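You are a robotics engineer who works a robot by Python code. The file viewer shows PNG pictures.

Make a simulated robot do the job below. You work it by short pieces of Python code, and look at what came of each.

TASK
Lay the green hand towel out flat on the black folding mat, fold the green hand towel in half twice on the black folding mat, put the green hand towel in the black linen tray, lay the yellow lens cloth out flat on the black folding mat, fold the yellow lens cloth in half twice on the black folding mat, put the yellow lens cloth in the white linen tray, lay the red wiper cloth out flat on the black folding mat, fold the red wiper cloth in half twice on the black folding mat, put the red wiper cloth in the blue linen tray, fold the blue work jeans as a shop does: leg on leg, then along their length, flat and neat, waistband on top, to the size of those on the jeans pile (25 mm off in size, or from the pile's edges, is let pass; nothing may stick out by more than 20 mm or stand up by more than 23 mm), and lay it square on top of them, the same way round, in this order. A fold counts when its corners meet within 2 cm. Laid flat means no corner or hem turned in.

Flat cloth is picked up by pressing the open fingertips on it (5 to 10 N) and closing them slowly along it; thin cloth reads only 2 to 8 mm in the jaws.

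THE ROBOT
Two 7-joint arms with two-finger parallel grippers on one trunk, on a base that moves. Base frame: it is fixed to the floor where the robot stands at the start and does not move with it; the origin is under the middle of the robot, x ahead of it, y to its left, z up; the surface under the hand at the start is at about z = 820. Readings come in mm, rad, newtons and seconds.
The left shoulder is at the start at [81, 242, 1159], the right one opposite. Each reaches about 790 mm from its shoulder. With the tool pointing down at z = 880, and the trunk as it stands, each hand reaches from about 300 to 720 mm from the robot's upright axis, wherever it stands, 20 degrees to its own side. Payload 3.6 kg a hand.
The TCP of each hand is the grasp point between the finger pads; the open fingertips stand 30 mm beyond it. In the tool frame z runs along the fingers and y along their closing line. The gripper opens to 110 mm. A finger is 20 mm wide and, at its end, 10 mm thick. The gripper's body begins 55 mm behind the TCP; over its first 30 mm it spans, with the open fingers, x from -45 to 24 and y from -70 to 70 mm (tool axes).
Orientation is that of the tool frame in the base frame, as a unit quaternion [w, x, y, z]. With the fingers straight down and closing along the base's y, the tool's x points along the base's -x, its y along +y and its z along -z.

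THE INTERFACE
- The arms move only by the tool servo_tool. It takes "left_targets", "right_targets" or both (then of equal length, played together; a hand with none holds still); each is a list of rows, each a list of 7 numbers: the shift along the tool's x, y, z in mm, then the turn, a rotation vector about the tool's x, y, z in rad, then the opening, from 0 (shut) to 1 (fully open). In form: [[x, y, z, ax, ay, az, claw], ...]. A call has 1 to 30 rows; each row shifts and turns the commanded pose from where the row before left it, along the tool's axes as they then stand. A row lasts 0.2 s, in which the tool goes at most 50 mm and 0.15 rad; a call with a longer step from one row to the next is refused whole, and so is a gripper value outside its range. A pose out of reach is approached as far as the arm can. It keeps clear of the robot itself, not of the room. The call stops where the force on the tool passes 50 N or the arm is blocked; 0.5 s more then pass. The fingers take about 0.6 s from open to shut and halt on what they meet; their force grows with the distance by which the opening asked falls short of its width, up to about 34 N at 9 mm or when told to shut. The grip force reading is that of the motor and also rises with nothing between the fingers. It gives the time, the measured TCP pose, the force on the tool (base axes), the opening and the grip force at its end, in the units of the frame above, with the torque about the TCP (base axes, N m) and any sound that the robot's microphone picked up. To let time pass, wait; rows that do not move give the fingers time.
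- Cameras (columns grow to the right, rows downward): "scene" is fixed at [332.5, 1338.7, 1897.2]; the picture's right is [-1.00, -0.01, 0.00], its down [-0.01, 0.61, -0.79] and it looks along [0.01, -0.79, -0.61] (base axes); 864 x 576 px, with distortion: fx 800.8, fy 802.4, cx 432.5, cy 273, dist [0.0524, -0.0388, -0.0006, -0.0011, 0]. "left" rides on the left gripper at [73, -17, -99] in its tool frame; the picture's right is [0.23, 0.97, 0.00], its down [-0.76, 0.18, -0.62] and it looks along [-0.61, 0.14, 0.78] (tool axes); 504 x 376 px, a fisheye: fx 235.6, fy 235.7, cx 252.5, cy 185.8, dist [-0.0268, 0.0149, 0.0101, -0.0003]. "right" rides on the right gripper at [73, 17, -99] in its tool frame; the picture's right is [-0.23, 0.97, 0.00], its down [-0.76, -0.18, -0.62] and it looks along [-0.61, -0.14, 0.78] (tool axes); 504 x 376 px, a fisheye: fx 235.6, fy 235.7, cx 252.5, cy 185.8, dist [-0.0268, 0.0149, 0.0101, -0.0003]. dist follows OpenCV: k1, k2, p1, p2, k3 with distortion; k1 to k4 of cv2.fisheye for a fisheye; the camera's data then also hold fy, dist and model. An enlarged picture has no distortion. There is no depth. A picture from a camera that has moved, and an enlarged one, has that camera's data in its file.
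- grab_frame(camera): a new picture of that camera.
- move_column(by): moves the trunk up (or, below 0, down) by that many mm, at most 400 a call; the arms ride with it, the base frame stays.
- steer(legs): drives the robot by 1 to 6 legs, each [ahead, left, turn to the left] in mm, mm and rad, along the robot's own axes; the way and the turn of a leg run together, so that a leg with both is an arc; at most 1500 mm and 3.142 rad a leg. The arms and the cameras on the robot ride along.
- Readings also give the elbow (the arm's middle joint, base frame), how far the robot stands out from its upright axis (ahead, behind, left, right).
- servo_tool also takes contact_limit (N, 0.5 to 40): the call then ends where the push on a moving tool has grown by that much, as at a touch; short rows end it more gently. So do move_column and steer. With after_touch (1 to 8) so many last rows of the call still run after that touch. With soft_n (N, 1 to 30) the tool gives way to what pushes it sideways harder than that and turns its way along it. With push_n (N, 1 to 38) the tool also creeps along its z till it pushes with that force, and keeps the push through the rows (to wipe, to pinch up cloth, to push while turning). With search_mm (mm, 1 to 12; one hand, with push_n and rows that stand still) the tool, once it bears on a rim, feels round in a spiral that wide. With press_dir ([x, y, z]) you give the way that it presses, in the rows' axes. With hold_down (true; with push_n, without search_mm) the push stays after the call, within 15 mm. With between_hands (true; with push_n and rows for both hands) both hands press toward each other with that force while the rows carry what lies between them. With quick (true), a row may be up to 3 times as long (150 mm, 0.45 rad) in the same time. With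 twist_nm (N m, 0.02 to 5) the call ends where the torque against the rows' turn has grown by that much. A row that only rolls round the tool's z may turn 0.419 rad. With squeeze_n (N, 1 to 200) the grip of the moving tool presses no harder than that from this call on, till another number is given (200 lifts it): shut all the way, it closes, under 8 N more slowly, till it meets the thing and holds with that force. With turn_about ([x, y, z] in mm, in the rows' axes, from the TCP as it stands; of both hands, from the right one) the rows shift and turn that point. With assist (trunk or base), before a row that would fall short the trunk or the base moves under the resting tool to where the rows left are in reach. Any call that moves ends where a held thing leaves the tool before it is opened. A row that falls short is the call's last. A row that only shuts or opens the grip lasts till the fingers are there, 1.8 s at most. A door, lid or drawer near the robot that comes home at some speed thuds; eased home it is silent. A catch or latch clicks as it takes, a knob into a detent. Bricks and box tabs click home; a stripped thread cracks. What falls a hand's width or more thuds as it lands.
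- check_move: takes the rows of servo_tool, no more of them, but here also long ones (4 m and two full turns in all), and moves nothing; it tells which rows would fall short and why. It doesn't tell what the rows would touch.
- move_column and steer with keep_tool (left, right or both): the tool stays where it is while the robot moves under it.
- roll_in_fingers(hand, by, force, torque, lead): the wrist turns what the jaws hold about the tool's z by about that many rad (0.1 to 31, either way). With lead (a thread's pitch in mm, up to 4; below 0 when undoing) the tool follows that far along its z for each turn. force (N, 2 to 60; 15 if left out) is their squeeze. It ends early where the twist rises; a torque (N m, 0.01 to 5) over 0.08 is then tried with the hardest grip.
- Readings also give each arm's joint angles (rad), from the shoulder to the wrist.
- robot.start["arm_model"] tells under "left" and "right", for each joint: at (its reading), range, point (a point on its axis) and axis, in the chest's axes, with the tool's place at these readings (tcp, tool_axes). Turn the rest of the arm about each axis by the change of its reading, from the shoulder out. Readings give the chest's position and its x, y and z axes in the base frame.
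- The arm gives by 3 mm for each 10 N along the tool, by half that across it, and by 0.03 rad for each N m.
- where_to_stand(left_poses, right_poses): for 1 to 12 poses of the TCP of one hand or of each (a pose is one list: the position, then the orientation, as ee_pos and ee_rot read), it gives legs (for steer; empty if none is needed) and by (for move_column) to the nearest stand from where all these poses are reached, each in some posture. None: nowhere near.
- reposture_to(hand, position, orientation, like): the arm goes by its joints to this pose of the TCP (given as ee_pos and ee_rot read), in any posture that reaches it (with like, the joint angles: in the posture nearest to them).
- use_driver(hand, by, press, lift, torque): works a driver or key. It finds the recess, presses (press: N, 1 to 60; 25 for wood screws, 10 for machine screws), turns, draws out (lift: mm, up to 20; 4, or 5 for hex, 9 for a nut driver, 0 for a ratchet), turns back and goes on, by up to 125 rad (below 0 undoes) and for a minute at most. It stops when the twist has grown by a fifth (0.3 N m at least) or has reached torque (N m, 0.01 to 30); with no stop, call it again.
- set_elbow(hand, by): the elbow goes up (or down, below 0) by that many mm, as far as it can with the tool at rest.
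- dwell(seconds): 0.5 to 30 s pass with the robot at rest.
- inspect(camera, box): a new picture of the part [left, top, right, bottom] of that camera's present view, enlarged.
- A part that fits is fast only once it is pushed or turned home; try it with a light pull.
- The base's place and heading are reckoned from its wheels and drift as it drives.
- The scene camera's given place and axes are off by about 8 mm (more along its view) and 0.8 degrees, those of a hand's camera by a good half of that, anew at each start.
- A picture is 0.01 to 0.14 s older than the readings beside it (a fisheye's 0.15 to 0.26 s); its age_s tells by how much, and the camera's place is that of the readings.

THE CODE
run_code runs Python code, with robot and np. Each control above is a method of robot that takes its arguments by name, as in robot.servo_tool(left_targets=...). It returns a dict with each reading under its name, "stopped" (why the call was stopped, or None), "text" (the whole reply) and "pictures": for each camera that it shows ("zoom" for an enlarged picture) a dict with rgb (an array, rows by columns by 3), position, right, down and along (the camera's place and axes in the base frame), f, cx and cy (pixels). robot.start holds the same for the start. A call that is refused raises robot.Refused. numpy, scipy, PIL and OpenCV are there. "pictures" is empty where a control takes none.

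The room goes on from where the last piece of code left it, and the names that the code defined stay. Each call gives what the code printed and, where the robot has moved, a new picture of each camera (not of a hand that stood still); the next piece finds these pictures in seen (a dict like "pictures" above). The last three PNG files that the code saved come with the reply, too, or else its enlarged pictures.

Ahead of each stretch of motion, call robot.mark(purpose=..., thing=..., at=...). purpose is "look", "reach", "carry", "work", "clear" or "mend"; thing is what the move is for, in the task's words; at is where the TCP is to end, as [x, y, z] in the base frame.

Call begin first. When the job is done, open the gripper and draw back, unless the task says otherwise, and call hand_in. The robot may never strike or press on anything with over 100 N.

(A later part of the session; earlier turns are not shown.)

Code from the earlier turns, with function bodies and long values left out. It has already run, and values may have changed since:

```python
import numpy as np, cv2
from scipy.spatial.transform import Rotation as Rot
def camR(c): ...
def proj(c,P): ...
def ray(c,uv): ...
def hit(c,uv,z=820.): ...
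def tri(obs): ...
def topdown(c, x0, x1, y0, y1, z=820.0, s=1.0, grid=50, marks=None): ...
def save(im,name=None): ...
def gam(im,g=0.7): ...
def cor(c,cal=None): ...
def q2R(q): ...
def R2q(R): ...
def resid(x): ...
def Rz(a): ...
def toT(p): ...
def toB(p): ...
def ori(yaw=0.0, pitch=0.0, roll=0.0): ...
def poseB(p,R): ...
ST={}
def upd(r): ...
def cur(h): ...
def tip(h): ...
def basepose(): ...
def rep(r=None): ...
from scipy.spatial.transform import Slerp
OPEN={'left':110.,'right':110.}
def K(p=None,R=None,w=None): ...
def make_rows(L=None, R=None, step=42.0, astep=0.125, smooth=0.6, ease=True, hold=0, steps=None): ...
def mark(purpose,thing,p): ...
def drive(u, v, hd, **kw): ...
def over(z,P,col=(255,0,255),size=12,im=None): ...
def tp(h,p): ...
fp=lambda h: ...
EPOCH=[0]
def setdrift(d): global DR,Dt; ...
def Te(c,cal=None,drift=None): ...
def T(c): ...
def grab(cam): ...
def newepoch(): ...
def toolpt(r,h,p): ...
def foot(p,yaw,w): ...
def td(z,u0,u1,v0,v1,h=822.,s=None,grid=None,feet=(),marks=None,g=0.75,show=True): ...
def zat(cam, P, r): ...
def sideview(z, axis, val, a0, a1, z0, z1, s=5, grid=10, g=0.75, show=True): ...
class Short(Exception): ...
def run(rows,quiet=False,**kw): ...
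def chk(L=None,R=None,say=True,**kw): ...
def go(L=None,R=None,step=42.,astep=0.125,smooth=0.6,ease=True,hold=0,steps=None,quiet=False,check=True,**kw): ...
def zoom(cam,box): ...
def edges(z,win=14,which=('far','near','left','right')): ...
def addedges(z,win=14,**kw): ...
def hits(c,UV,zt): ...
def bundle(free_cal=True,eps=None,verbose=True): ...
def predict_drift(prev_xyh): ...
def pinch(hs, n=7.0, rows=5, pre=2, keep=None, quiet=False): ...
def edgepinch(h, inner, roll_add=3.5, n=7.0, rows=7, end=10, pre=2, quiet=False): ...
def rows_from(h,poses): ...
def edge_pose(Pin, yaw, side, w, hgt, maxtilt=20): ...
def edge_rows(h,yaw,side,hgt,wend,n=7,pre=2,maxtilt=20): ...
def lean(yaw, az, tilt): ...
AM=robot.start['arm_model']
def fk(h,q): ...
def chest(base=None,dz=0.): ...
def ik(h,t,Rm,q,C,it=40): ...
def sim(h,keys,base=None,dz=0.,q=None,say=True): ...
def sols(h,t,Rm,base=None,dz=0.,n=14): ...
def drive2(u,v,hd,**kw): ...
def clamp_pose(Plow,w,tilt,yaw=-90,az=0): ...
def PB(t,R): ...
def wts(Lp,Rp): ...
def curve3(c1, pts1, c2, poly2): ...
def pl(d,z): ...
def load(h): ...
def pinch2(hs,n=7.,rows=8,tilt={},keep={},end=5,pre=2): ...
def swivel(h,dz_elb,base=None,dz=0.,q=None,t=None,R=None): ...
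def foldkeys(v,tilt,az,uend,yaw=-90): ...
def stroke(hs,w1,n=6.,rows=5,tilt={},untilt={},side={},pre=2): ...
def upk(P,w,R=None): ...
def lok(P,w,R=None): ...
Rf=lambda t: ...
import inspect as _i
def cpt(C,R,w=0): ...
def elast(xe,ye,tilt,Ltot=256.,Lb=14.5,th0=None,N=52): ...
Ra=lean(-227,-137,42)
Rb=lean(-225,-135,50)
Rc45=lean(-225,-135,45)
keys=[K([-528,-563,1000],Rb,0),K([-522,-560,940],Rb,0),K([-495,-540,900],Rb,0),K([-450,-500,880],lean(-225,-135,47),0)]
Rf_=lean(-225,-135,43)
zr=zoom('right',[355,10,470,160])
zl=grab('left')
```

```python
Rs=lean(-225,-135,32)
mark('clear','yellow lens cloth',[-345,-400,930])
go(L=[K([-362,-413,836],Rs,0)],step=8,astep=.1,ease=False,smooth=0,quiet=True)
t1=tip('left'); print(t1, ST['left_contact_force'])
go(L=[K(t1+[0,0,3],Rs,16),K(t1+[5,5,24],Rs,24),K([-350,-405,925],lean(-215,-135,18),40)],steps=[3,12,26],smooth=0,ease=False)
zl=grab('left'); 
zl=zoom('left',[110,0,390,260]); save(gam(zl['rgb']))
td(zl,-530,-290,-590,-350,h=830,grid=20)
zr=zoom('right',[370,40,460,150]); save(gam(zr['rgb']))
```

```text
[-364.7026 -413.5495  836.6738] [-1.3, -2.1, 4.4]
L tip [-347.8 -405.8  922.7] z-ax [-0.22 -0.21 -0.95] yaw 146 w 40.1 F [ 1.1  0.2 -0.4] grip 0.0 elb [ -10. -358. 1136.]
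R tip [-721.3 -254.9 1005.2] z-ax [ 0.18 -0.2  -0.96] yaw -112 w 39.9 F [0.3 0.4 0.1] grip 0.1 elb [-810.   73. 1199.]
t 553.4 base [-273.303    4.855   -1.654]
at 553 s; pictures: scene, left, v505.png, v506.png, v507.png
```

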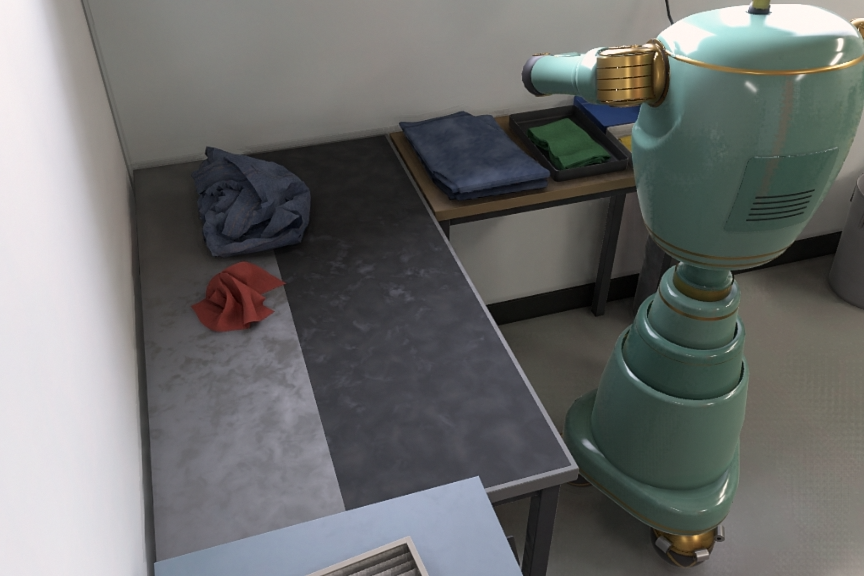

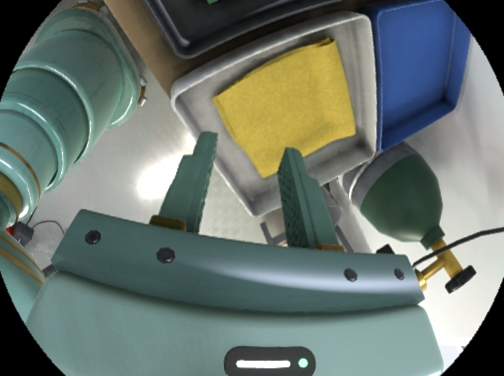

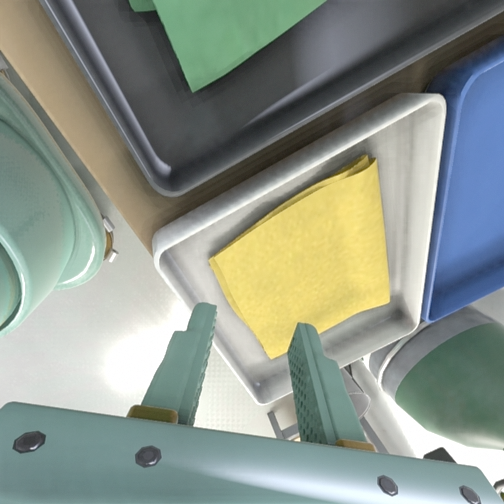

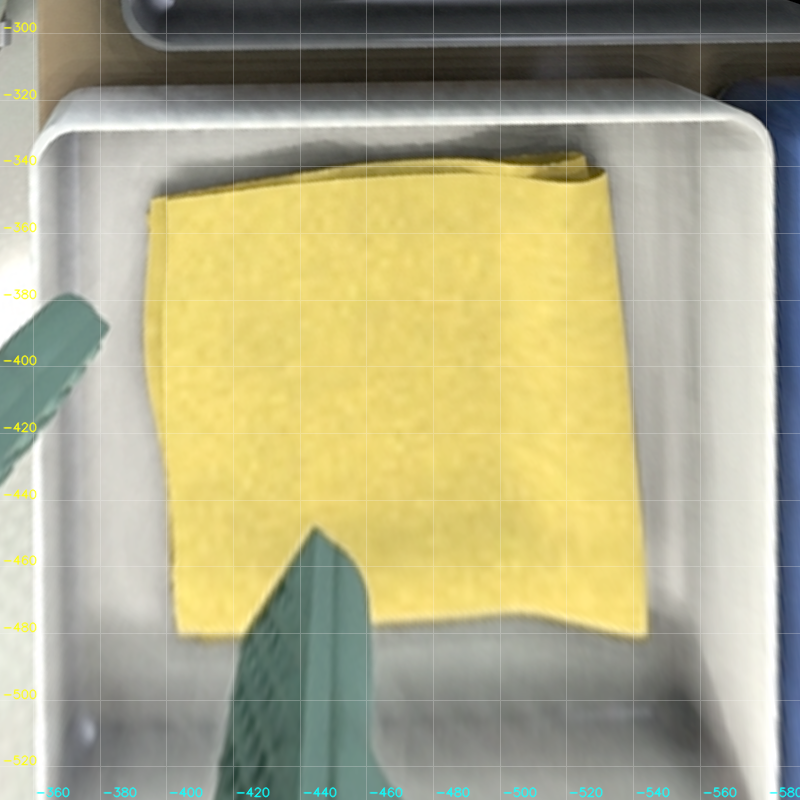

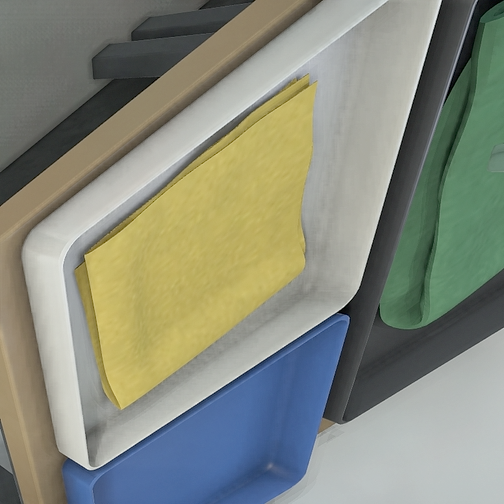

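```python
zred=zat('scene',[720,-190,835],130); save(gam(zred['rgb'],0.8))
td(zred,590,860,-330,-50,h=822,grid=20)
zj=zat('scene',[650,-530,860],240); save(gam(zj['rgb'],0.7))
```

```text
at 553 s; pictures: v508.png, v509.png, v510.png
```

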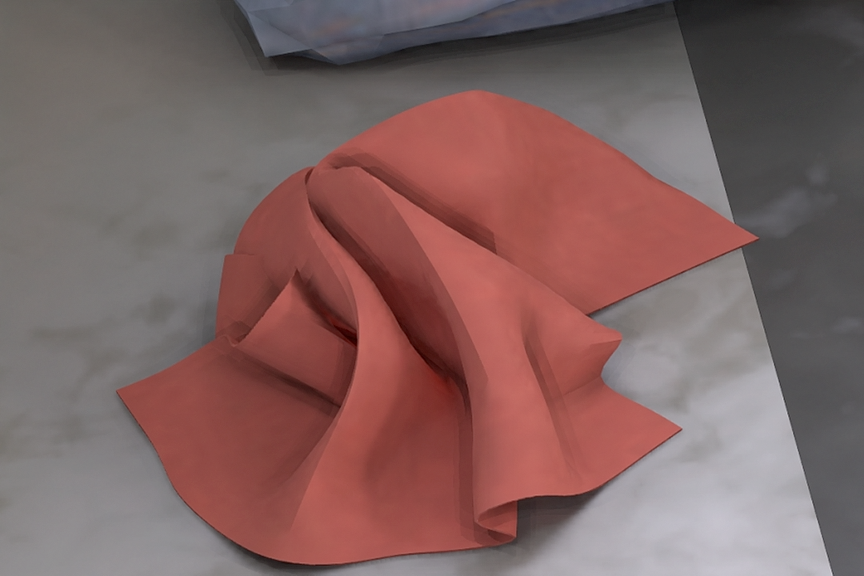

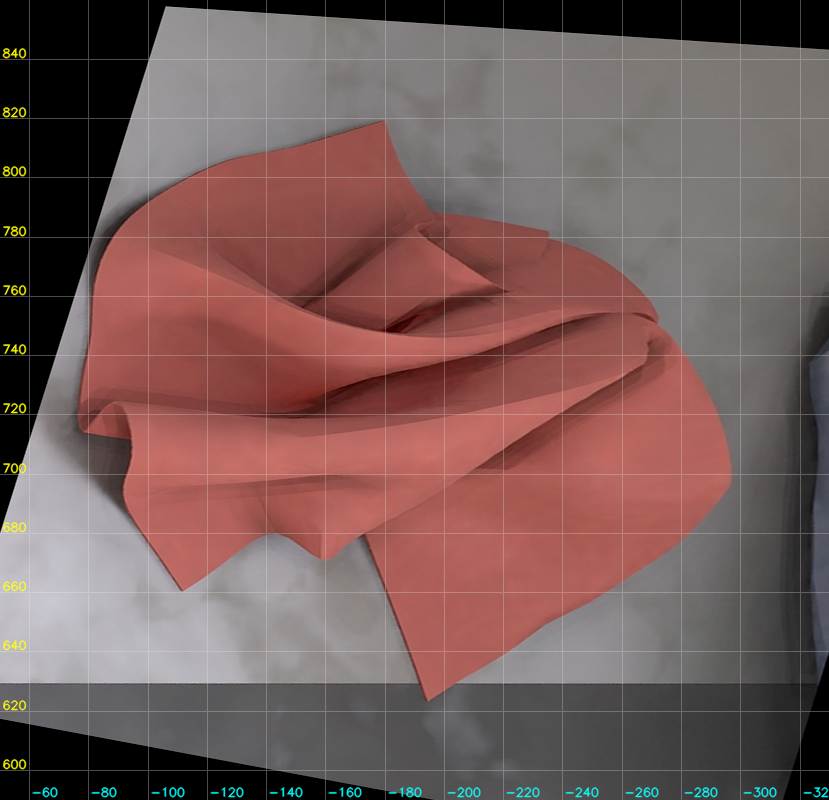

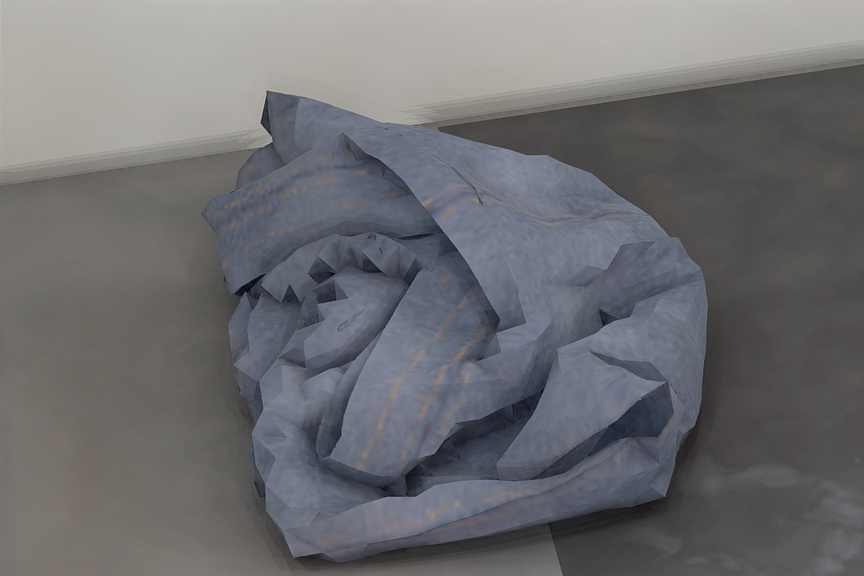

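```python
def ready(base,dz=0):
    u,v,hd=base; Q=Rz(np.radians(hd))
    return [K(np.array([u,v,0])+Q@np.array([470,s*190,960]),Q@lean(-80,0,20)) for s in (1,-1)]
b=basepose(); b0=(b[0],b[1],np.degrees(b[2]))
kl,kr=ready(b0)
print('to ready'); ql,_=sim('left',[kl]); qr,_=sim('right',[kr])
for base,dz in (((20,-45,-6),0),((20,-45,-6),-50)):
    print(base,dz)
    ql1,_=sim('left',[K([672,-122,860],lean(-80,-10,40)),K([675,-122,828],lean(-80,-10,40)),K([640,10,828],lean(-85,-5,36)),K([480,90,828],lean(-90,0,25)),K([340,100,828],lean(-90,0,8))],base=base,dz=dz,q=ql)
    qr1,_=sim('right',[K([650,-202,860],lean(-85,0,36)),K([650,-202,828],lean(-85,0,36)),K([480,-180,828],lean(-90,0,25)),K([340,-170,828],lean(-90,0,8))],base=base,dz=dz,q=qr)
for base in ((-250,-35,0),(-290,-35,0)):
    print(base)
    for h,s,q in (('left',1,ql1),('right',-1,qr1)):
        sim(h,[K([330,-35+s*125,828],lean(-90,0,25)),K([260,-35+s*125,828],lean(-90,0,25)),K([200,-35+s*125,820],lean(-90,0,55)),K([240,-35+s*125,830],lean(-90,0,55)),K([300,-35+s*125,1000],lean(-90,0,45)),K([280,-35+s*125,1130],lean(-90,0,35)),K([500,-35+s*125,1080],lean(-90,0,50)),K([410,-35+s*125,960],lean(-90,0,55))],base=base,q=q)
```

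```text
to ready
[-123. -479.  960.] err 0 [ 1.33  0.84 -1.47  2.08  1.5  -1.73  0.4 ] elbow [ 155. -306. 1181.] wrist [-117. -404. 1167.]
[-502. -448.  960.] err 8 [ 1.87  0.74 -2.12  2.07 -2.37  1.27 -0.62] elbow [-731. -257. 1289.] wrist [-496. -373. 1167.]
(20, -45, -6) 0
[ 672. -122.  860.] err 0 [ 1.18 -0.   -1.51  0.9   0.79 -1.11  0.24] elbow [ 372.  129. 1110.] wrist [ 533.  -97. 1028.]
[ 675. -122.  828.] err 0 [ 1.15 -0.07 -1.54  0.73  0.75 -0.97  0.19] elbow [ 362.  109. 1101.] wrist [536. -97. 997.]
[640.  10. 828.] err 0 [ 1.13  0.39 -1.55  1.33  0.82 -1.19  0.22] elbow [ 366.  253. 1101.] wrist [ 511.   21. 1006.]
[480.  90. 828.] err 0 [ 1.05  0.76 -1.62  1.98  0.97 -1.54  0.41] elbow [ 320.  359. 1110.] wrist [ 387.   90. 1027.]
[340. 100. 828.] err 0 [ 1.    0.84 -1.67  2.27  1.22 -1.71  0.58] elbow [ 299.  382. 1109.] wrist [ 309.  100. 1046.]
[ 650. -202.  860.] err 0 [ 1.47  0.26 -2.01  1.21 -2.54  0.89 -0.54] elbow [ 340. -378. 1181.] wrist [ 521. -202. 1038.]
[ 650. -202.  828.] err 0 [ 1.4   0.22 -2.01  1.11 -2.56  0.83 -0.53] elbow [ 337. -366. 1158.] wrist [ 521. -202. 1006.]
[ 480. -180.  828.] err 0 [ 1.47  0.39 -2.09  1.78 -2.76  1.23 -0.22] elbow [ 325. -418. 1180.] wrist [ 387. -180. 1027.]
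[ 340. -170.  828.] err 0 [ 1.46  0.42 -2.11  2.08 -2.62  1.38 -0.19] elbow [ 320. -427. 1178.] wrist [ 309. -170. 1046.]
(20, -45, -6) -50
[ 672. -122.  860.] err 0 [ 1.28  0.09 -1.48  1.15  0.88 -1.32  0.34] elbow [ 398.  155. 1076.] wrist [ 533.  -97. 1029.]
[ 675. -122.  828.] err 0 [ 1.24  0.05 -1.5   1.04  0.82 -1.21  0.31] elbow [ 391.  144. 1064.] wrist [536. -97. 996.]
[640.  10. 828.] err 0 [ 1.22  0.47 -1.52  1.53  0.92 -1.37  0.29] elbow [ 384.  273. 1070.] wrist [ 511.   21. 1006.]
[480.  90. 828.] err 0 [ 1.16  0.81 -1.59  2.14  1.1  -1.69  0.49] elbow [ 337.  370. 1081.] wrist [ 387.   90. 1027.]
[340. 100. 828.] err 28 [ 1.16  0.84 -1.68  2.33  1.4  -1.81  0.67] elbow [ 331.  377. 1081.] wrist [ 331.   92. 1034.]
[ 650. -202.  860.] err 0 [ 1.63  0.33 -2.    1.4  -2.55  1.01 -0.54] elbow [ 354. -401. 1167.] wrist [ 521. -202. 1038.]
[ 650. -202.  828.] err 0 [ 1.56  0.3  -2.01  1.34 -2.58  0.96 -0.51] elbow [ 354. -393. 1145.] wrist [ 521. -202. 1006.]
[ 480. -180.  828.] err 0 [ 1.62  0.43 -2.07  1.95 -2.72  1.33 -0.23] elbow [ 341. -431. 1164.] wrist [ 387. -180. 1027.]
[ 340. -170.  828.] err 0 [ 1.6   0.44 -2.08  2.23 -2.57  1.47 -0.17] elbow [ 339. -435. 1160.] wrist [ 309. -170. 1046.]
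(-250, -35, 0)
[330.  90. 828.] err 0 [ 1.16  0.43 -1.54  1.37  1.1  -1.3  -0.06] elbow [  65.  307. 1111.] wrist [ 237.   90. 1027.]
[260.  90. 828.] err 0 [ 1.11  0.54 -1.57  1.69  1.04 -1.44  0.18] elbow [  45.  341. 1105.] wrist [ 167.   90. 1027.]
[200.  90. 820.] err 0 [ 0.82  0.61 -1.71  1.92  0.17 -1.63  0.68] elbow [ -16.  359. 1047.] wrist [ 20.  90. 946.]
[240.  90. 830.] err 0 [ 0.9   0.59 -1.69  1.85  0.22 -1.54  0.62] elbow [   2.  354. 1060.] wrist [ 60.  90. 956.]
[ 300.   90. 1000.] err 0 [ 1.26  0.63 -1.42  2.01  1.   -1.75  0.34] elbow [  54.  365. 1150.] wrist [ 144.   90. 1156.]
[ 280.   90. 1130.] err 0 [ 1.58  0.61 -1.28  2.01  1.7  -2.07  0.41] elbow [  77.  359. 1237.] wrist [ 154.   90. 1310.]
[ 500.   90. 1080.] err 0 [ 1.41  0.29 -1.2   1.11  0.95 -1.3  -0.34] elbow [ 105.  267. 1187.] wrist [ 331.   90. 1221.]
[410.  90. 960.] err 0 [ 1.11  0.47 -1.3   1.54  0.56 -1.31  0.04] elbow [  56.  321. 1105.] wrist [ 230.   90. 1086.]
[ 330. -160.  828.] err 0 [ 1.45  0.36 -2.    1.36 -2.47  1.04 -0.48] elbow [  95. -364. 1176.] wrist [ 237. -160. 1027.]
[ 260. -160.  828.] err 0 [ 1.47  0.45 -2.06  1.68 -2.68  1.17 -0.26] elbow [  87. -391. 1183.] wrist [ 167. -160. 1027.]
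[ 200. -160.  820.] err 120 [ 1.73 -0.08 -2.54  1.83 -2.83  1.43  0.52] elbow [ 114. -238. 1248.] wrist [  70.  -79. 1010.]
[ 240. -160.  830.] err 103 [ 1.73 -0.01 -2.54  1.74 -2.83  1.31  0.47] elbow [ 116. -260. 1248.] wrist [ 111.  -95. 1010.]
[ 300. -160. 1000.] err 75 [ 2.15  0.25 -2.52  2.   -2.73  1.05  0.38] elbow [  85. -338. 1376.] wrist [ 144. -160. 1156.]
[ 280. -160. 1130.] err 0 [ 2.55  0.3  -2.45  2.   -1.88  0.87 -0.19] elbow [  13. -354. 1472.] wrist [ 154. -160. 1310.]
[ 500. -160. 1080.] err 0 [ 2.03  0.1  -2.48  1.1  -1.95  0.62 -0.35] elbow [ 103. -292. 1341.] wrist [ 331. -160. 1221.]
[ 410. -160.  960.] err 131 [ 1.91  0.16 -2.54  1.55 -2.81  0.91  0.38] elbow [ 106. -268. 1333.] wrist [ 227. -106. 1126.]
(-290, -35, 0)
[330.  90. 828.] err 0 [ 1.19  0.33 -1.51  1.14  1.15 -1.22 -0.23] elbow [  36.  279. 1114.] wrist [ 237.   90. 1027.]
[260.  90. 828.] err 0 [ 1.14  0.48 -1.55  1.52  1.07 -1.37  0.04] elbow [  16.  323. 1108.] wrist [ 167.   90. 1027.]
[200.  90. 820.] err 0 [ 0.86  0.58 -1.66  1.82  0.18 -1.5   0.59] elbow [ -45.  352. 1051.] wrist [ 20.  90. 946.]
[240.  90. 830.] err 0 [ 0.94  0.55 -1.65  1.73  0.23 -1.41  0.53] elbow [ -27.  344. 1064.] wrist [ 60.  90. 956.]
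[ 300.   90. 1000.] err 0 [ 1.3   0.58 -1.42  1.85  0.99 -1.62  0.23] elbow [  24.  353. 1157.] wrist [ 144.   90. 1156.]
[ 280.   90. 1130.] err 0 [ 1.59  0.57 -1.3   1.84  1.63 -1.96  0.26] elbow [  43.  348. 1241.] wrist [ 154.   90. 1310.]
[ 500.   90. 1080.] err 0 [ 1.49  0.14 -1.24  0.75  0.99 -1.1  -0.54] elbow [  74.  222. 1209.] wrist [ 331.   90. 1221.]
[410.  90. 960.] err 0 [ 1.19  0.4  -1.35  1.33  0.58 -1.16 -0.03] elbow [  33.  299. 1121.] wrist [ 230.   90. 1086.]
[ 330. -160.  828.] err 0 [ 1.42  0.28 -1.96  1.13 -2.32  0.98 -0.65] elbow [  59. -339. 1168.] wrist [ 237. -160. 1027.]
[ 260. -160.  828.] err 0 [ 1.46  0.4  -2.03  1.51 -2.56  1.09 -0.37] elbow [  52. -377. 1181.] wrist [ 167. -160. 1027.]
[ 200. -160.  820.] err 201 [ 1.69 -0.01 -2.54  1.7  -2.83  1.29  0.46] elbow [  76. -259. 1238.] wrist [  74.  -95. 1000.]
[ 240. -160.  830.] err 88 [ 1.69  0.04 -2.54  1.6  -2.83  1.18  0.43] elbow [  76. -273. 1237.] wrist [ 110. -110. 1001.]
[ 300. -160. 1000.] err 61 [ 2.12  0.23 -2.52  1.84 -2.63  0.93  0.3 ] elbow [  50. -333. 1367.] wrist [ 144. -160. 1156.]
[ 280. -160. 1130.] err 0 [ 2.49  0.26 -2.47  1.83 -1.77  0.82 -0.32] elbow [ -12. -342. 1462.] wrist [ 154. -160. 1310.]
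[ 500. -160. 1080.] err 0 [ 1.87  0.03 -2.41  0.73 -1.67  0.63 -0.76] elbow [  73. -267. 1297.] wrist [ 331. -160. 1221.]
[ 410. -160.  960.] err 0 [ 1.83  0.14 -2.51  1.33 -2.78  0.79  0.35] elbow [  74. -306. 1282.] wrist [ 230. -160. 1086.]
at 553 s; pictures: none, as the robot has not moved
```

```python
print(np.round(AM['left']['range'],2).tolist()); print(np.round(AM['right']['range'],2).tolist()); print(np.round(AM['left']['at'],2),np.round(AM['right']['at'],2))
base=(-250,-35,0)
for yaw in (90,-90):
    print(yaw)
    for q,e,w in sols('right',[240,-160,830],lean(yaw,0,55),base=base,n=24): print(q.round(2),e.round(0))
print(np.round(ST['right_joint angles'],2),np.round(ST['left_joint angles'],2))
```

```text
[[-1.15, 2.97], [-0.4, 2.57], [-2.57, 2.57], [0.03, 2.51], [-2.86, 2.86], [-2.86, 2.86], [-3.0, 3.0]]
[[-1.15, 2.97], [-0.4, 2.57], [-2.57, 2.57], [0.03, 2.51], [-2.86, 2.86], [-2.86, 2.86], [-3.0, 3.0]]
[ 2.25  0.95 -1.65  1.59  2.82 -2.43  1.61] [ 2.39  0.52 -1.77  1.6  -1.72  2.09 -2.79]
90
[ 0.08  0.21 -0.59  1.84  2.37  1.12  2.05] [-177. -326.  944.]
[ 0.71  0.58 -1.45  1.85  2.42  1.48  2.7 ] [ -34. -424. 1029.]
[ 1.45  0.31 -2.42  1.84  2.71  1.61 -2.83] [  95. -355. 1167.]
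[ 0.37  0.47 -1.02  1.84  2.37  1.34  2.42] [-103. -398.  979.]
[ 0.86  0.58 -1.64  1.84  2.46  1.53  2.82] [  -6. -425. 1052.]
[ 0.27  0.41 -0.89  1.84  2.36  1.28  2.32] [-126. -382.  966.]
[ 0.83  0.58 -1.6   1.84  0.19 -1.52  0.54] [ -12. -425. 1047.]
[ 0.73  0.58 -1.48  1.84  2.43  1.49  2.72] [ -29. -425. 1032.]
[ 0.65  0.57 -1.37  1.84  2.41  1.46  2.65] [ -46. -422. 1019.]
[ 1.13  0.52 -1.98  1.84  0.34 -1.59  0.86] [  42. -411. 1099.]
[-0.12 -0.36 -0.09  1.84  2.59  0.8   1.34] [-230. -166.  962.]
[-0.08 -0.16 -0.25  1.84  2.48  0.9   1.61] [-223. -221.  946.]
[ 0.75  0.58 -1.5   1.84  2.43  1.49  2.73] [ -27. -425. 1034.]
[ 1.48  0.27 -2.47  1.84  2.73  1.6  -2.78] [  99. -345. 1175.]
[ 1.14  0.52 -1.99  1.84  0.34 -1.59  0.87] [  43. -410. 1100.]
[-0.09 -0.2  -0.21  1.84 -0.18 -0.87 -1.13] [-225. -209.  948.]
-90
[-0.1  -0.24 -0.18  1.84 -0.18 -0.85  1.95] [-227. -198.  951.]
[ 1.31  0.43 -2.21  1.84  2.62  1.61  0.1 ] [  72. -388. 1134.]
[ 0.11  0.25 -0.64  1.84  2.37  1.15 -1.04] [-168. -338.  946.]
[-0.1  -0.24 -0.19  1.84 -0.18 -0.85  1.96] [-227. -199.  951.]
[ 1.04  0.55 -1.86  1.84  0.29 -1.57 -2.39] [  25. -418. 1082.]
[ 0.17  0.32 -0.73  1.84 -0.12 -1.2   2.85] [-153. -356.  952.]
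[ 0.88  0.58 -1.67  1.84  0.22 -1.53 -2.55] [  -2. -425. 1056.]
[ 1.26  0.46 -2.15  1.84  0.41 -1.6  -2.14] [  64. -396. 1124.]
[ 1.52  0.22 -2.53  1.84  2.77  1.6   0.43] [ 105. -330. 1186.]
[ 0.78  0.58 -1.54  1.85  2.44  1.5  -0.39] [ -21. -425. 1039.]
[ 0.46  0.52 -1.14  1.84  2.38  1.38 -0.64] [ -83. -409.  992.]
[ 1.46  0.29 -2.44  1.84  0.53 -1.61 -1.86] [  97. -351. 1170.]
[ 0.21  0.36 -0.8   1.84  2.36  1.24 -0.9 ] [-142. -368.  958.]
[ 2.12  1.96 -2.04  2.28 -2.11  1.67 -2.98] [ 1.27  0.26 -1.54  1.85  1.46 -1.69  0.02]
at 553 s; pictures: none, as the robot has not moved
```

```python
b=basepose(); Q=Rz(b[2]); B0=np.array([b[0],b[1],0])
kl=K(B0+Q@np.array([470,60,970]),Q@lean(-84,0,25),20); kr=K(B0+Q@np.array([360,-260,1010]),Q@lean(-45,0,12),20)
sim('left',[kl]); sim('right',[kr])
mark('reach','red wiper cloth',[675,-122,860])
go(L=[kl],R=[kr],quiet=True)
r=drive2(20,-45,-3)
zs=grab('scene')
```

```text
[-253. -469.  970.] err 0 [ 1.39  0.44 -1.55  1.98  1.48 -1.9   0.68] elbow [  44. -362. 1175.] wrist [-245. -376. 1169.]
[-562. -332. 1010.] err 37 [ 1.9   1.13 -1.95  2.33 -2.24  1.58 -1.59] elbow [-803. -160. 1279.] wrist [-564. -314. 1225.]
L tip [488.9   8.2 969.7] z-ax [ 0.42 -0.   -0.91] yaw -84 w 19.6 F [-0.4  0.1 -0.3] grip 0.0 elb [ 361.  299. 1178.]
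R tip [ 374.5 -309.8 1009.8] z-ax [ 0.21 -0.   -0.98] yaw -45 w 20.3 F [-0.5 -0.6 -0.8] grip 0.1 elb [ 211. -565. 1291.]
t 560.1 base [ 20.496 -47.897  -0.011]
predicted base [ 18.757 -56.801  -0.072]
at 560 s; pictures: scene, right, left
```

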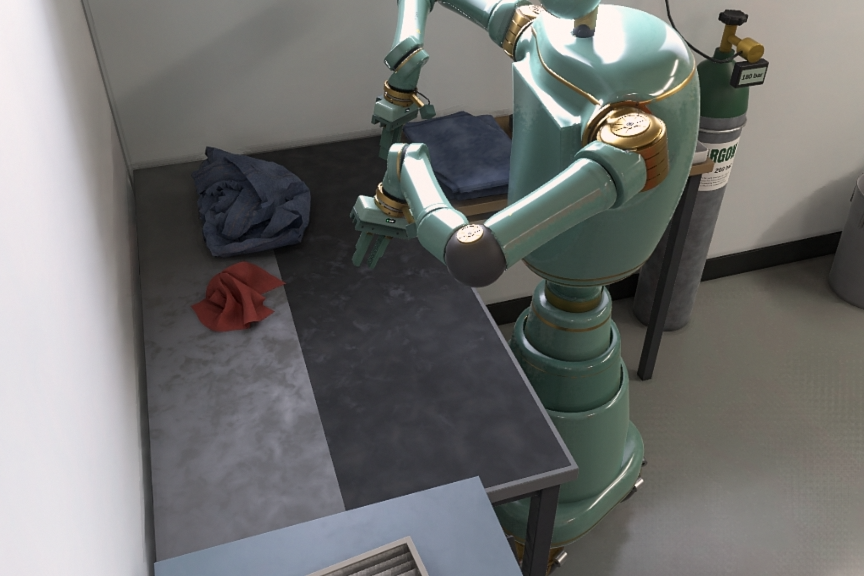

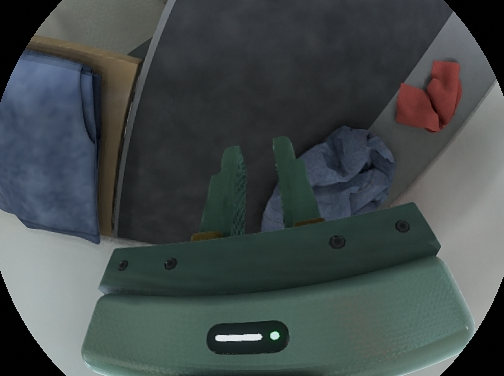

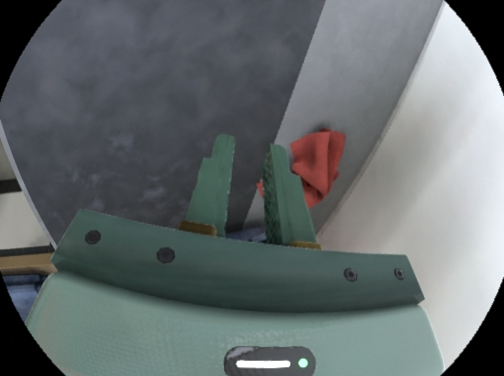

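```python
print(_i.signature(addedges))
za=zoom('right',[380,30,500,150]); save(gam(za['rgb']))
zb=zoom('left',[245,110,365,230]); save(gam(zb['rgb']))
for cam,P,rr in (('right',[253,-330,821],120),('right',[630,-180,821],80),('left',[630,60,821],100),('right',[330,-761,821],60)):
    try: addedges(zat(cam,P,rr))
    except Exception as e: print(cam,P,repr(e)[:80])
sol=bundle(free_cal=False,eps=[EPOCH[0]]); print(basepose())
for zz in (za,zb): print([proj(T(zz),P).round(0) for P in ([624,-195,822],[661,-112,822],[819,-180,822])])
```

```text
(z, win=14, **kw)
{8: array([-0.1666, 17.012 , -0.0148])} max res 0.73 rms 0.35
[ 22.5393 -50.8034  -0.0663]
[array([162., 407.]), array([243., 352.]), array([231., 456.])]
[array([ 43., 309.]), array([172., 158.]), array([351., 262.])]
at 560 s; pictures: v511.png, v512.png
```

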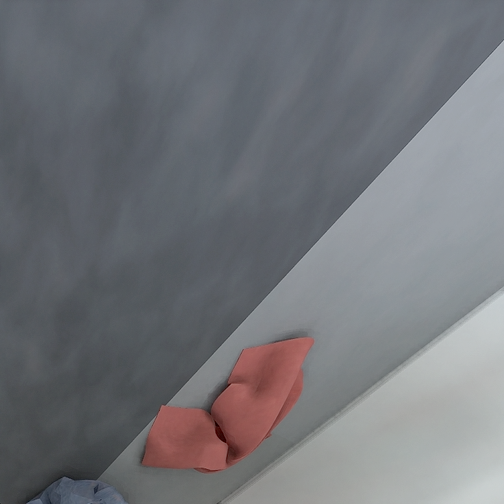

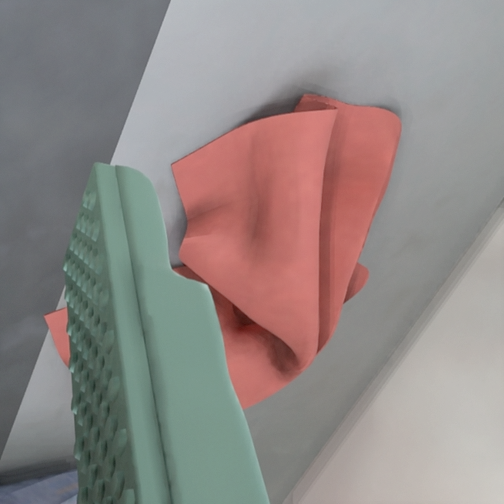

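```python
Rr=lean(85,0,30); Pr=np.array([500,-225,1000.])
S=[s_ for s_ in sols('right',Pr,Rr,n=20) if s_[0][5]<0 and abs(s_[0][2]+1.55)<.5]
for q,e,w in S: print(q.round(2),e.round(0))
q=min(S,key=lambda s_:abs(s_[0][2]+1.55))[0]
sim('right',[K([640,-205,860],lean(85,5,36)),K([645,-205,828],lean(85,5,36)),K([480,-185,828],lean(90,0,25)),K([340,-170,828],lean(90,0,8))],q=q)
mark('reach','red wiper cloth',[645,-205,828])
pb=poseB(Pr-30*Rr[:,2],Rr)
r=upd(robot.reposture_to(hand='right',position=[float(x) for x in pb[:3]],orientation=[float(x) for x in pb[3:]],like=[float(x) for x in q])); rep(r); print(np.round(ST['right_joint angles'],2))
```

```text
[ 1.07  0.65 -1.11  2.11  1.39 -2.04  0.33] [ 271. -478. 1118.]
[ 1.62  0.72 -1.74  2.11  1.38 -1.58  0.43] [ 297. -495. 1238.]
[ 1.51  0.72 -1.62  2.11  1.39 -1.67  0.41] [ 293. -497. 1215.]
[ 640. -205.  860.] err 0 [ 1.24  0.41 -1.61  1.32  0.94 -1.05 -0.03] elbow [ 319. -412. 1131.] wrist [ 511. -216. 1038.]
[ 645. -205.  828.] err 0 [ 1.19  0.36 -1.63  1.2   0.89 -0.95 -0.07] elbow [ 318. -396. 1116.] wrist [ 516. -216. 1006.]
[ 480. -185.  828.] err 0 [ 1.15  0.53 -1.7   1.81  1.01 -1.47  0.29] elbow [ 292. -445. 1112.] wrist [ 387. -185. 1027.]
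[ 340. -170.  828.] err 0 [ 1.12  0.56 -1.75  2.09  1.31 -1.71  0.53] elbow [ 283. -452. 1105.] wrist [ 309. -170. 1046.]
L tip [493.4 -20.2 969.7] z-ax [ 0.42 -0.02 -0.91] yaw -87 w 19.6 F [-0.4  0.7  0.9] grip 0.0 elb [ 382.  277. 1178.]
R tip [ 500.2 -224.7 1000.2] z-ax [ 0.5  -0.   -0.87] yaw 84 w 20.3 F [-0.3 -0.2 -0.4] grip 0.0 elb [ 294. -496. 1216.]
t 564.5 base [ 22.506 -50.898  -0.066]
[ 1.52  0.72 -1.62  2.11  1.39 -1.66  0.41]
at 564 s; pictures: scene, right
```

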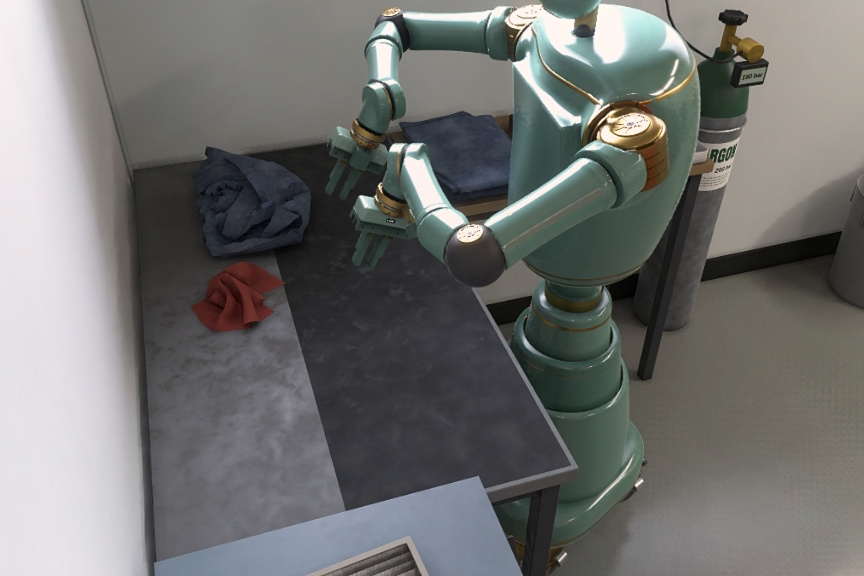

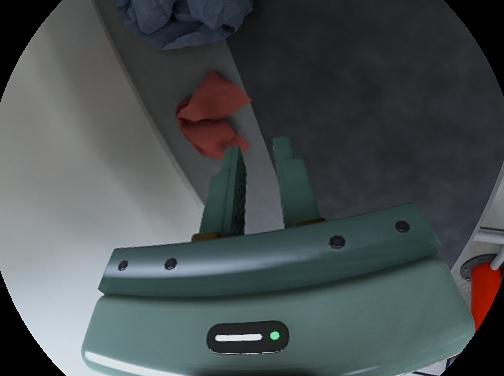

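```python
RL=lean(-108,-18,38); RR=lean(108,18,36)
CL=np.array([674.,-117,822]); CR=np.array([642.,-204,822])
kl=[cpt(CL+[-25,15,60],RL),cpt(CL+[0,0,10],RL)]; kr=[cpt(CR+[-25,-8,60],RR),cpt(CR+[0,0,10],RR)]
sim('left',kl); sim('right',kr)
mark('reach','red wiper cloth',CL)
go(L=kl,R=kr,steps=[40,20])
z=zat('scene',[670,-160,830],90); save(gam(z['rgb'],0.8))
zl=zoom('left',[170,60,340,230]); td(zl,610,740,-190,-60,h=822,grid=10,marks=[CL])
zr=zoom('right',[170,60,340,230]); td(zr,590,720,-270,-140,h=822,grid=10,marks=[CR])
```

```text
[ 656. -104.  888.] err 0 [ 1.25  0.11 -1.54  1.11  0.94 -1.11 -0.26] elbow [ 374.  174. 1129.] wrist [ 528.  -62. 1062.]
[ 681. -119.  838.] err 0 [ 1.19 -0.1  -1.57  0.64  0.94 -0.83 -0.5 ] elbow [ 358.  109. 1116.] wrist [ 553.  -77. 1012.]
[ 625. -210.  888.] err 0 [ 1.29  0.54 -1.62  1.46  1.06 -0.95 -0.49] elbow [ 309. -448. 1151.] wrist [ 502. -249. 1066.]
[ 650. -202.  838.] err 0 [ 1.23  0.4  -1.64  1.18  1.04 -0.79 -0.63] elbow [ 318. -409. 1127.] wrist [ 527. -241. 1016.]
L tip [ 678.8 -119.5  838.9] z-ax [ 0.59 -0.19 -0.79] yaw -108 w 0.0 F [ 0.3 -0.5  0. ] grip 27.0 elb [ 359.  116. 1116.]
R tip [ 649.4 -202.7  838.7] z-ax [ 0.56  0.18 -0.81] yaw 108 w 0.0 F [0.5 0.8 0.2] grip 26.5 elb [ 317. -407. 1126.]
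t 566.9 base [ 22.506 -50.898  -0.066]
at 567 s; pictures: scene, right, left, v513.png, v514.png, v515.png
```

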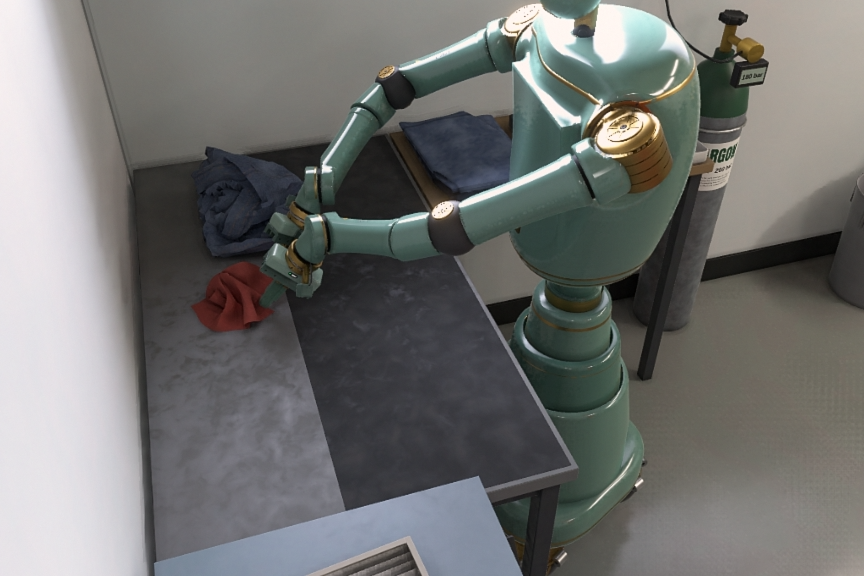

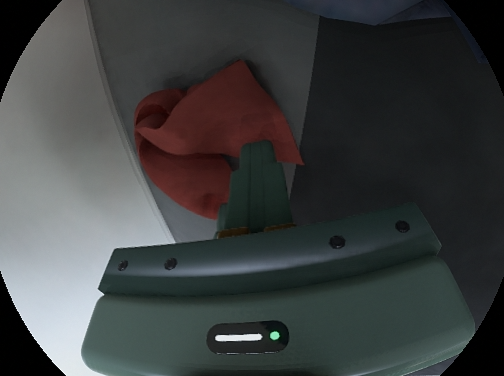

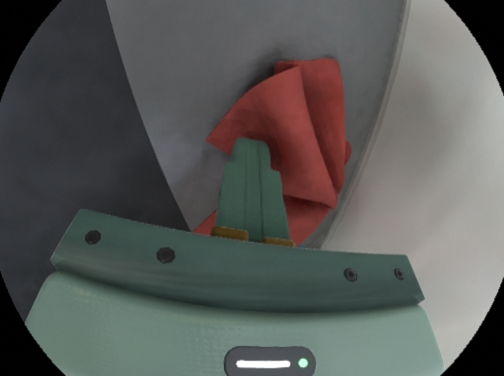

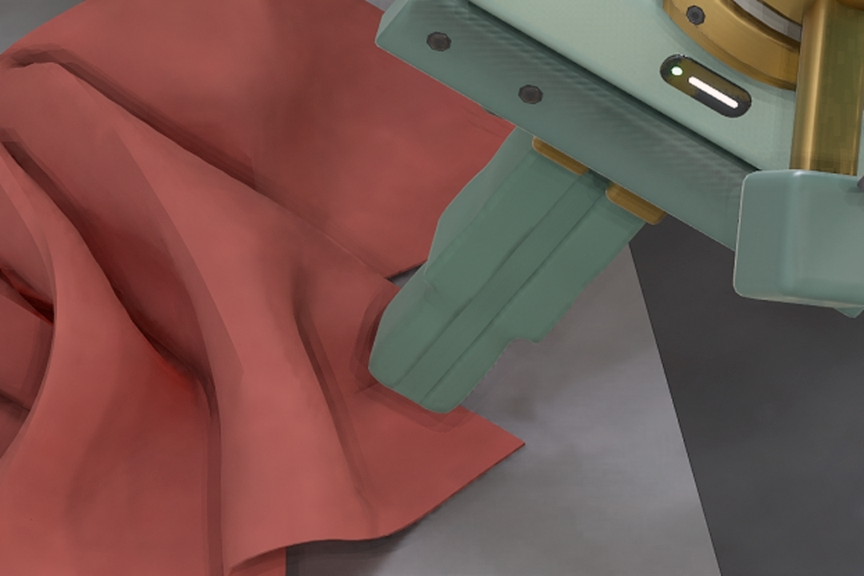

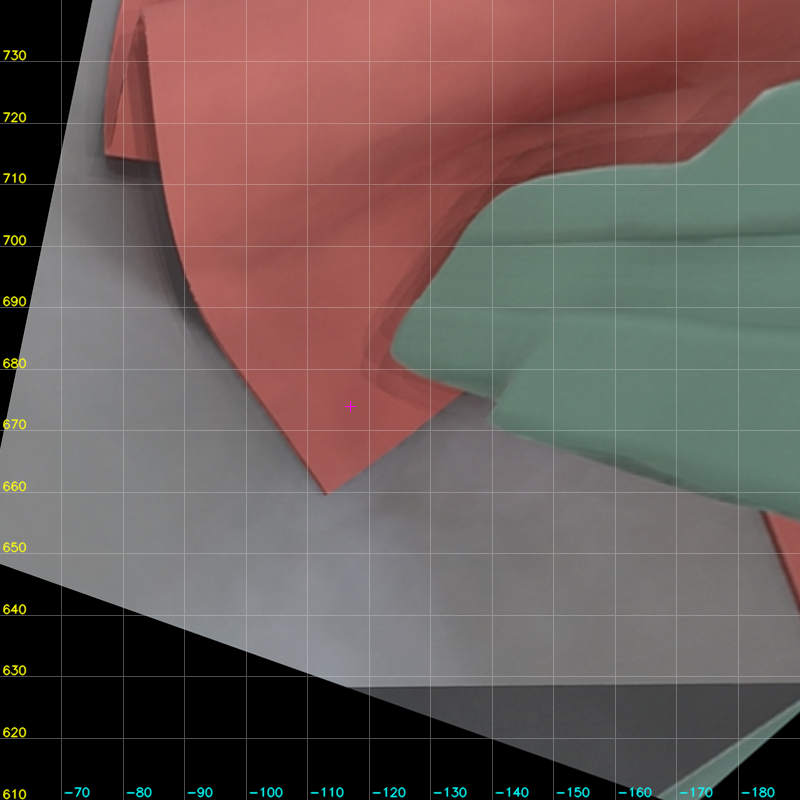

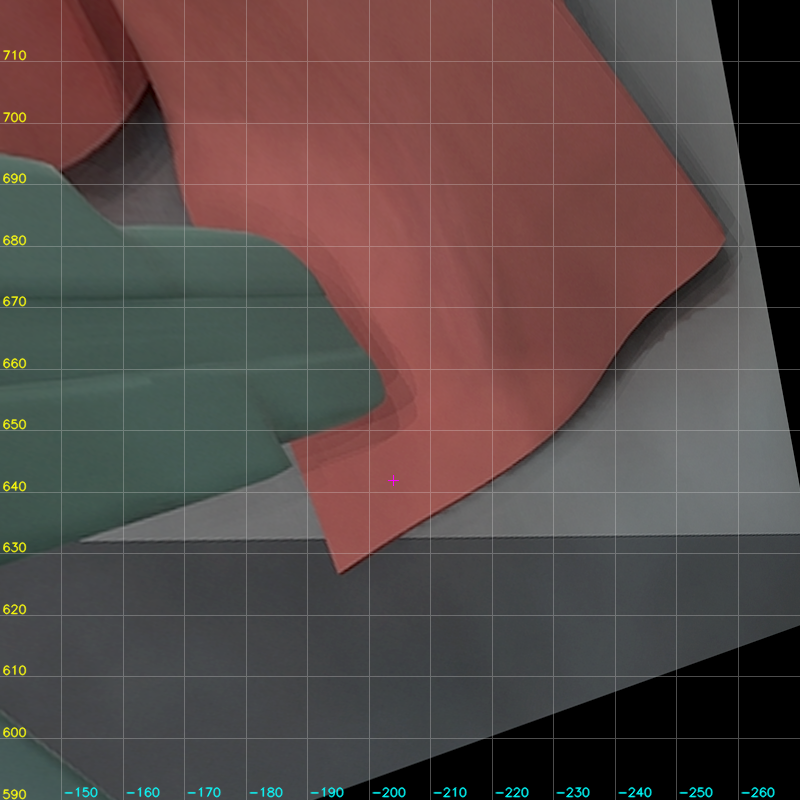

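```python
def drag(paths,n=4.,pre=3,quiet=False,step=16.):
    # paths: {hand:[(shift, R),...]} relative to the present tips; smooth start and stop
    kw={}; L=0
    for h,ks in paths.items():
        pts=np.array([[0,0,0]]+[k[0] for k in ks],float); L=max(L,np.linalg.norm(np.diff(pts,axis=0),axis=1).sum())
    N=max(int(np.ceil(L/step))+1,3); v=np.ones(N); v[0]=.5; v[-1]=.5; ss=np.cumsum(v)/v.sum()
    for h,ks in paths.items():
        t0=tip(h); Rc=cur(h)[1]; w=OPEN[h]
        pts=np.array([[0,0,0]]+[k[0] for k in ks],float); Rs=[Rc]+[Rc if k[1] is None else k[1] for k in ks]; tt=np.linspace(0,1,len(pts))
        sl=Slerp(tt,Rot.from_matrix(np.array(Rs)))
        poses=[(t0,Rc,w)]*pre+[(t0+np.array([np.interp(s_,tt,pts[:,j]) for j in range(3)]),sl(min(s_,1)).as_matrix(),w) for s_ in ss]
        kw[h+'_targets']=rows_from(h,poses)
    return run(kw,push_n=n,quiet=quiet)
CL=np.array([673.,-117,822.]); CR=np.array([644.,-204,822.])
go(L=[cpt(CL+[0,0,1],RL)],R=[cpt(CR+[0,0,1],RR)],step=10,ease=False,quiet=True)
mark('carry','red wiper cloth',[330,90,826])
r=drag({'left':[([-70,105,0],lean(-98,-8,34))],'right':[([-42,-2,0],lean(98,8,34))]},n=4,pre=4,step=14)
z=zat('scene',[680,-130,830],150); save(gam(z['rgb'],0.8))
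zl=zoom('left',[150,60,350,240]); save(gam(zl['rgb']))
zr=zoom('right',[150,60,350,240]); save(gam(zr['rgb']))
```

```text
L tip [623.3 -20.  825.9] z-ax [ 0.56 -0.09 -0.82] yaw -98 w 0.0 F [ 2.2 -3.2 21.8] grip 26.4 elb [ 353.  234. 1094.]
R tip [ 617.4 -199.1  826.2] z-ax [ 0.57  0.08 -0.82] yaw 98 w 0.0 F [ 2.3 -0.1 12.5] grip 26.4 elb [ 307. -414. 1112.]
t 571.2 base [ 22.506 -50.898  -0.066]
at 571 s; pictures: scene, right, left, v516.png, v517.png, v518.png
```

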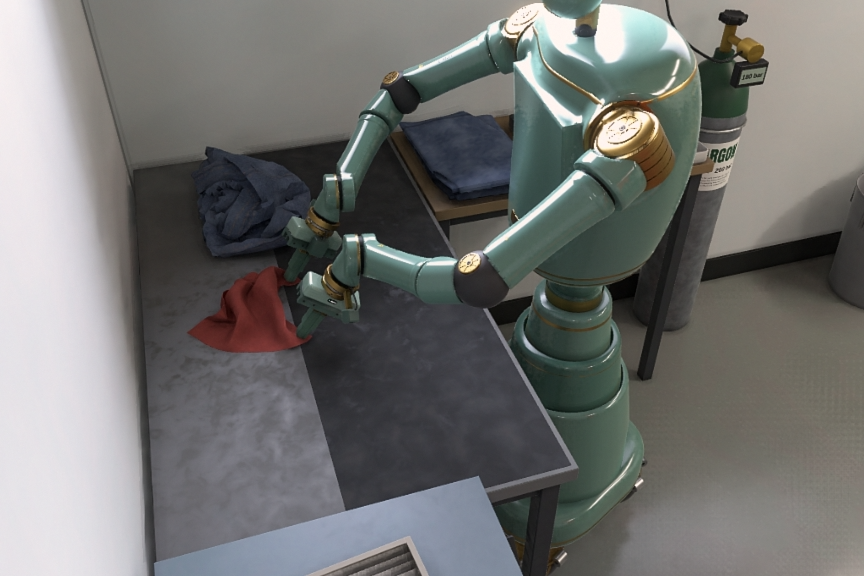

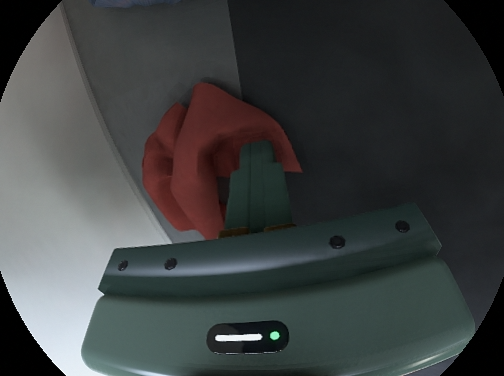

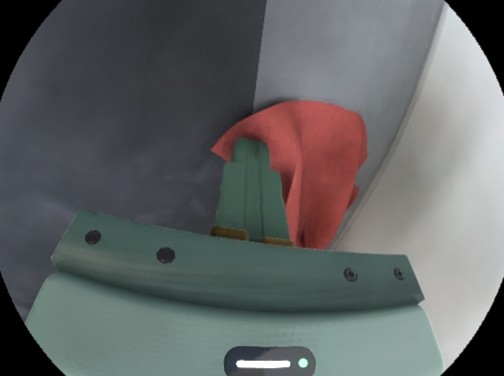

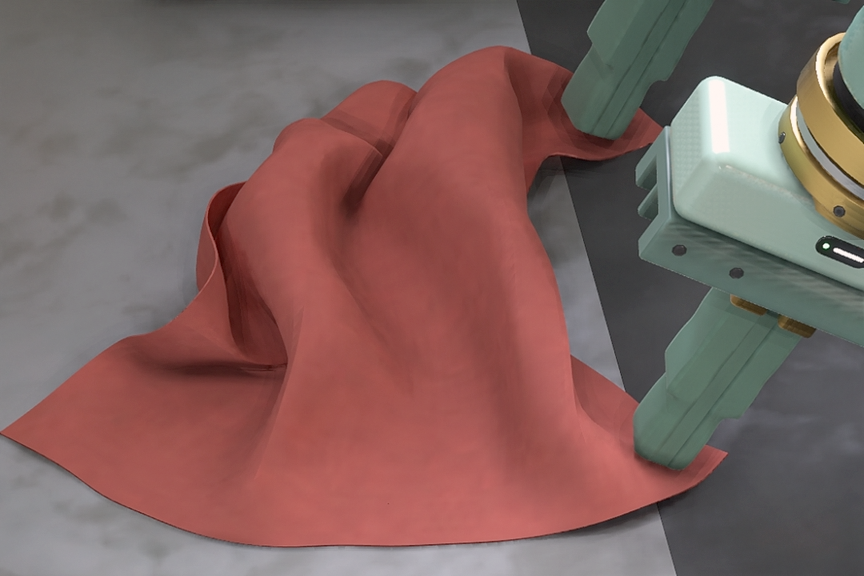

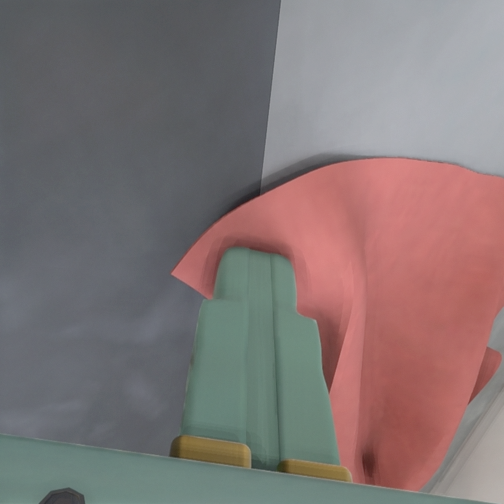

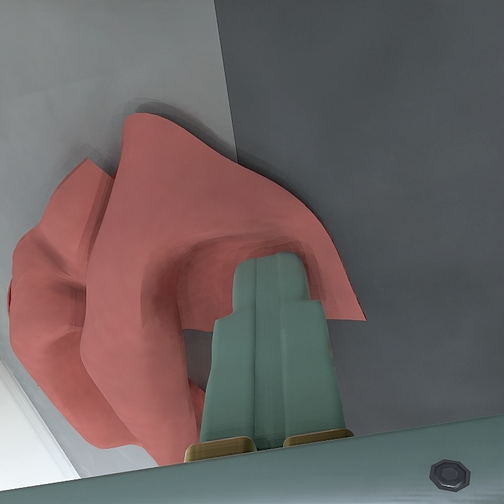

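```python
r=drag({'left':[([-145,72,0],lean(-92,-2,20))],'right':[([-140,18,0],lean(92,2,20))]},n=2,pre=3,step=16)
z=zat('scene',[590,-80,830],200); save(gam(z['rgb'],0.8))
zl=grab('left'); zr=grab('right')
td(zl,420,780,-280,140,h=822,grid=20)
td(zr,420,780,-280,140,h=822,grid=20)
```

```text
L tip [480.5  52.1 824.5] z-ax [ 0.33 -0.01 -0.94] yaw -92 w 0.0 F [ 1.8 -3.  14.1] grip 26.4 elb [ 318.  321. 1091.]
R tip [ 481.3 -178.5  824.6] z-ax [ 0.34  0.01 -0.94] yaw 92 w 0.0 F [ 2.9  1.2 16.7] grip 26.9 elb [ 290. -437. 1105.]
t 574.7 base [ 22.506 -50.898  -0.066]
at 575 s; pictures: scene, right, left, v519.png, v520.png, v521.png
```

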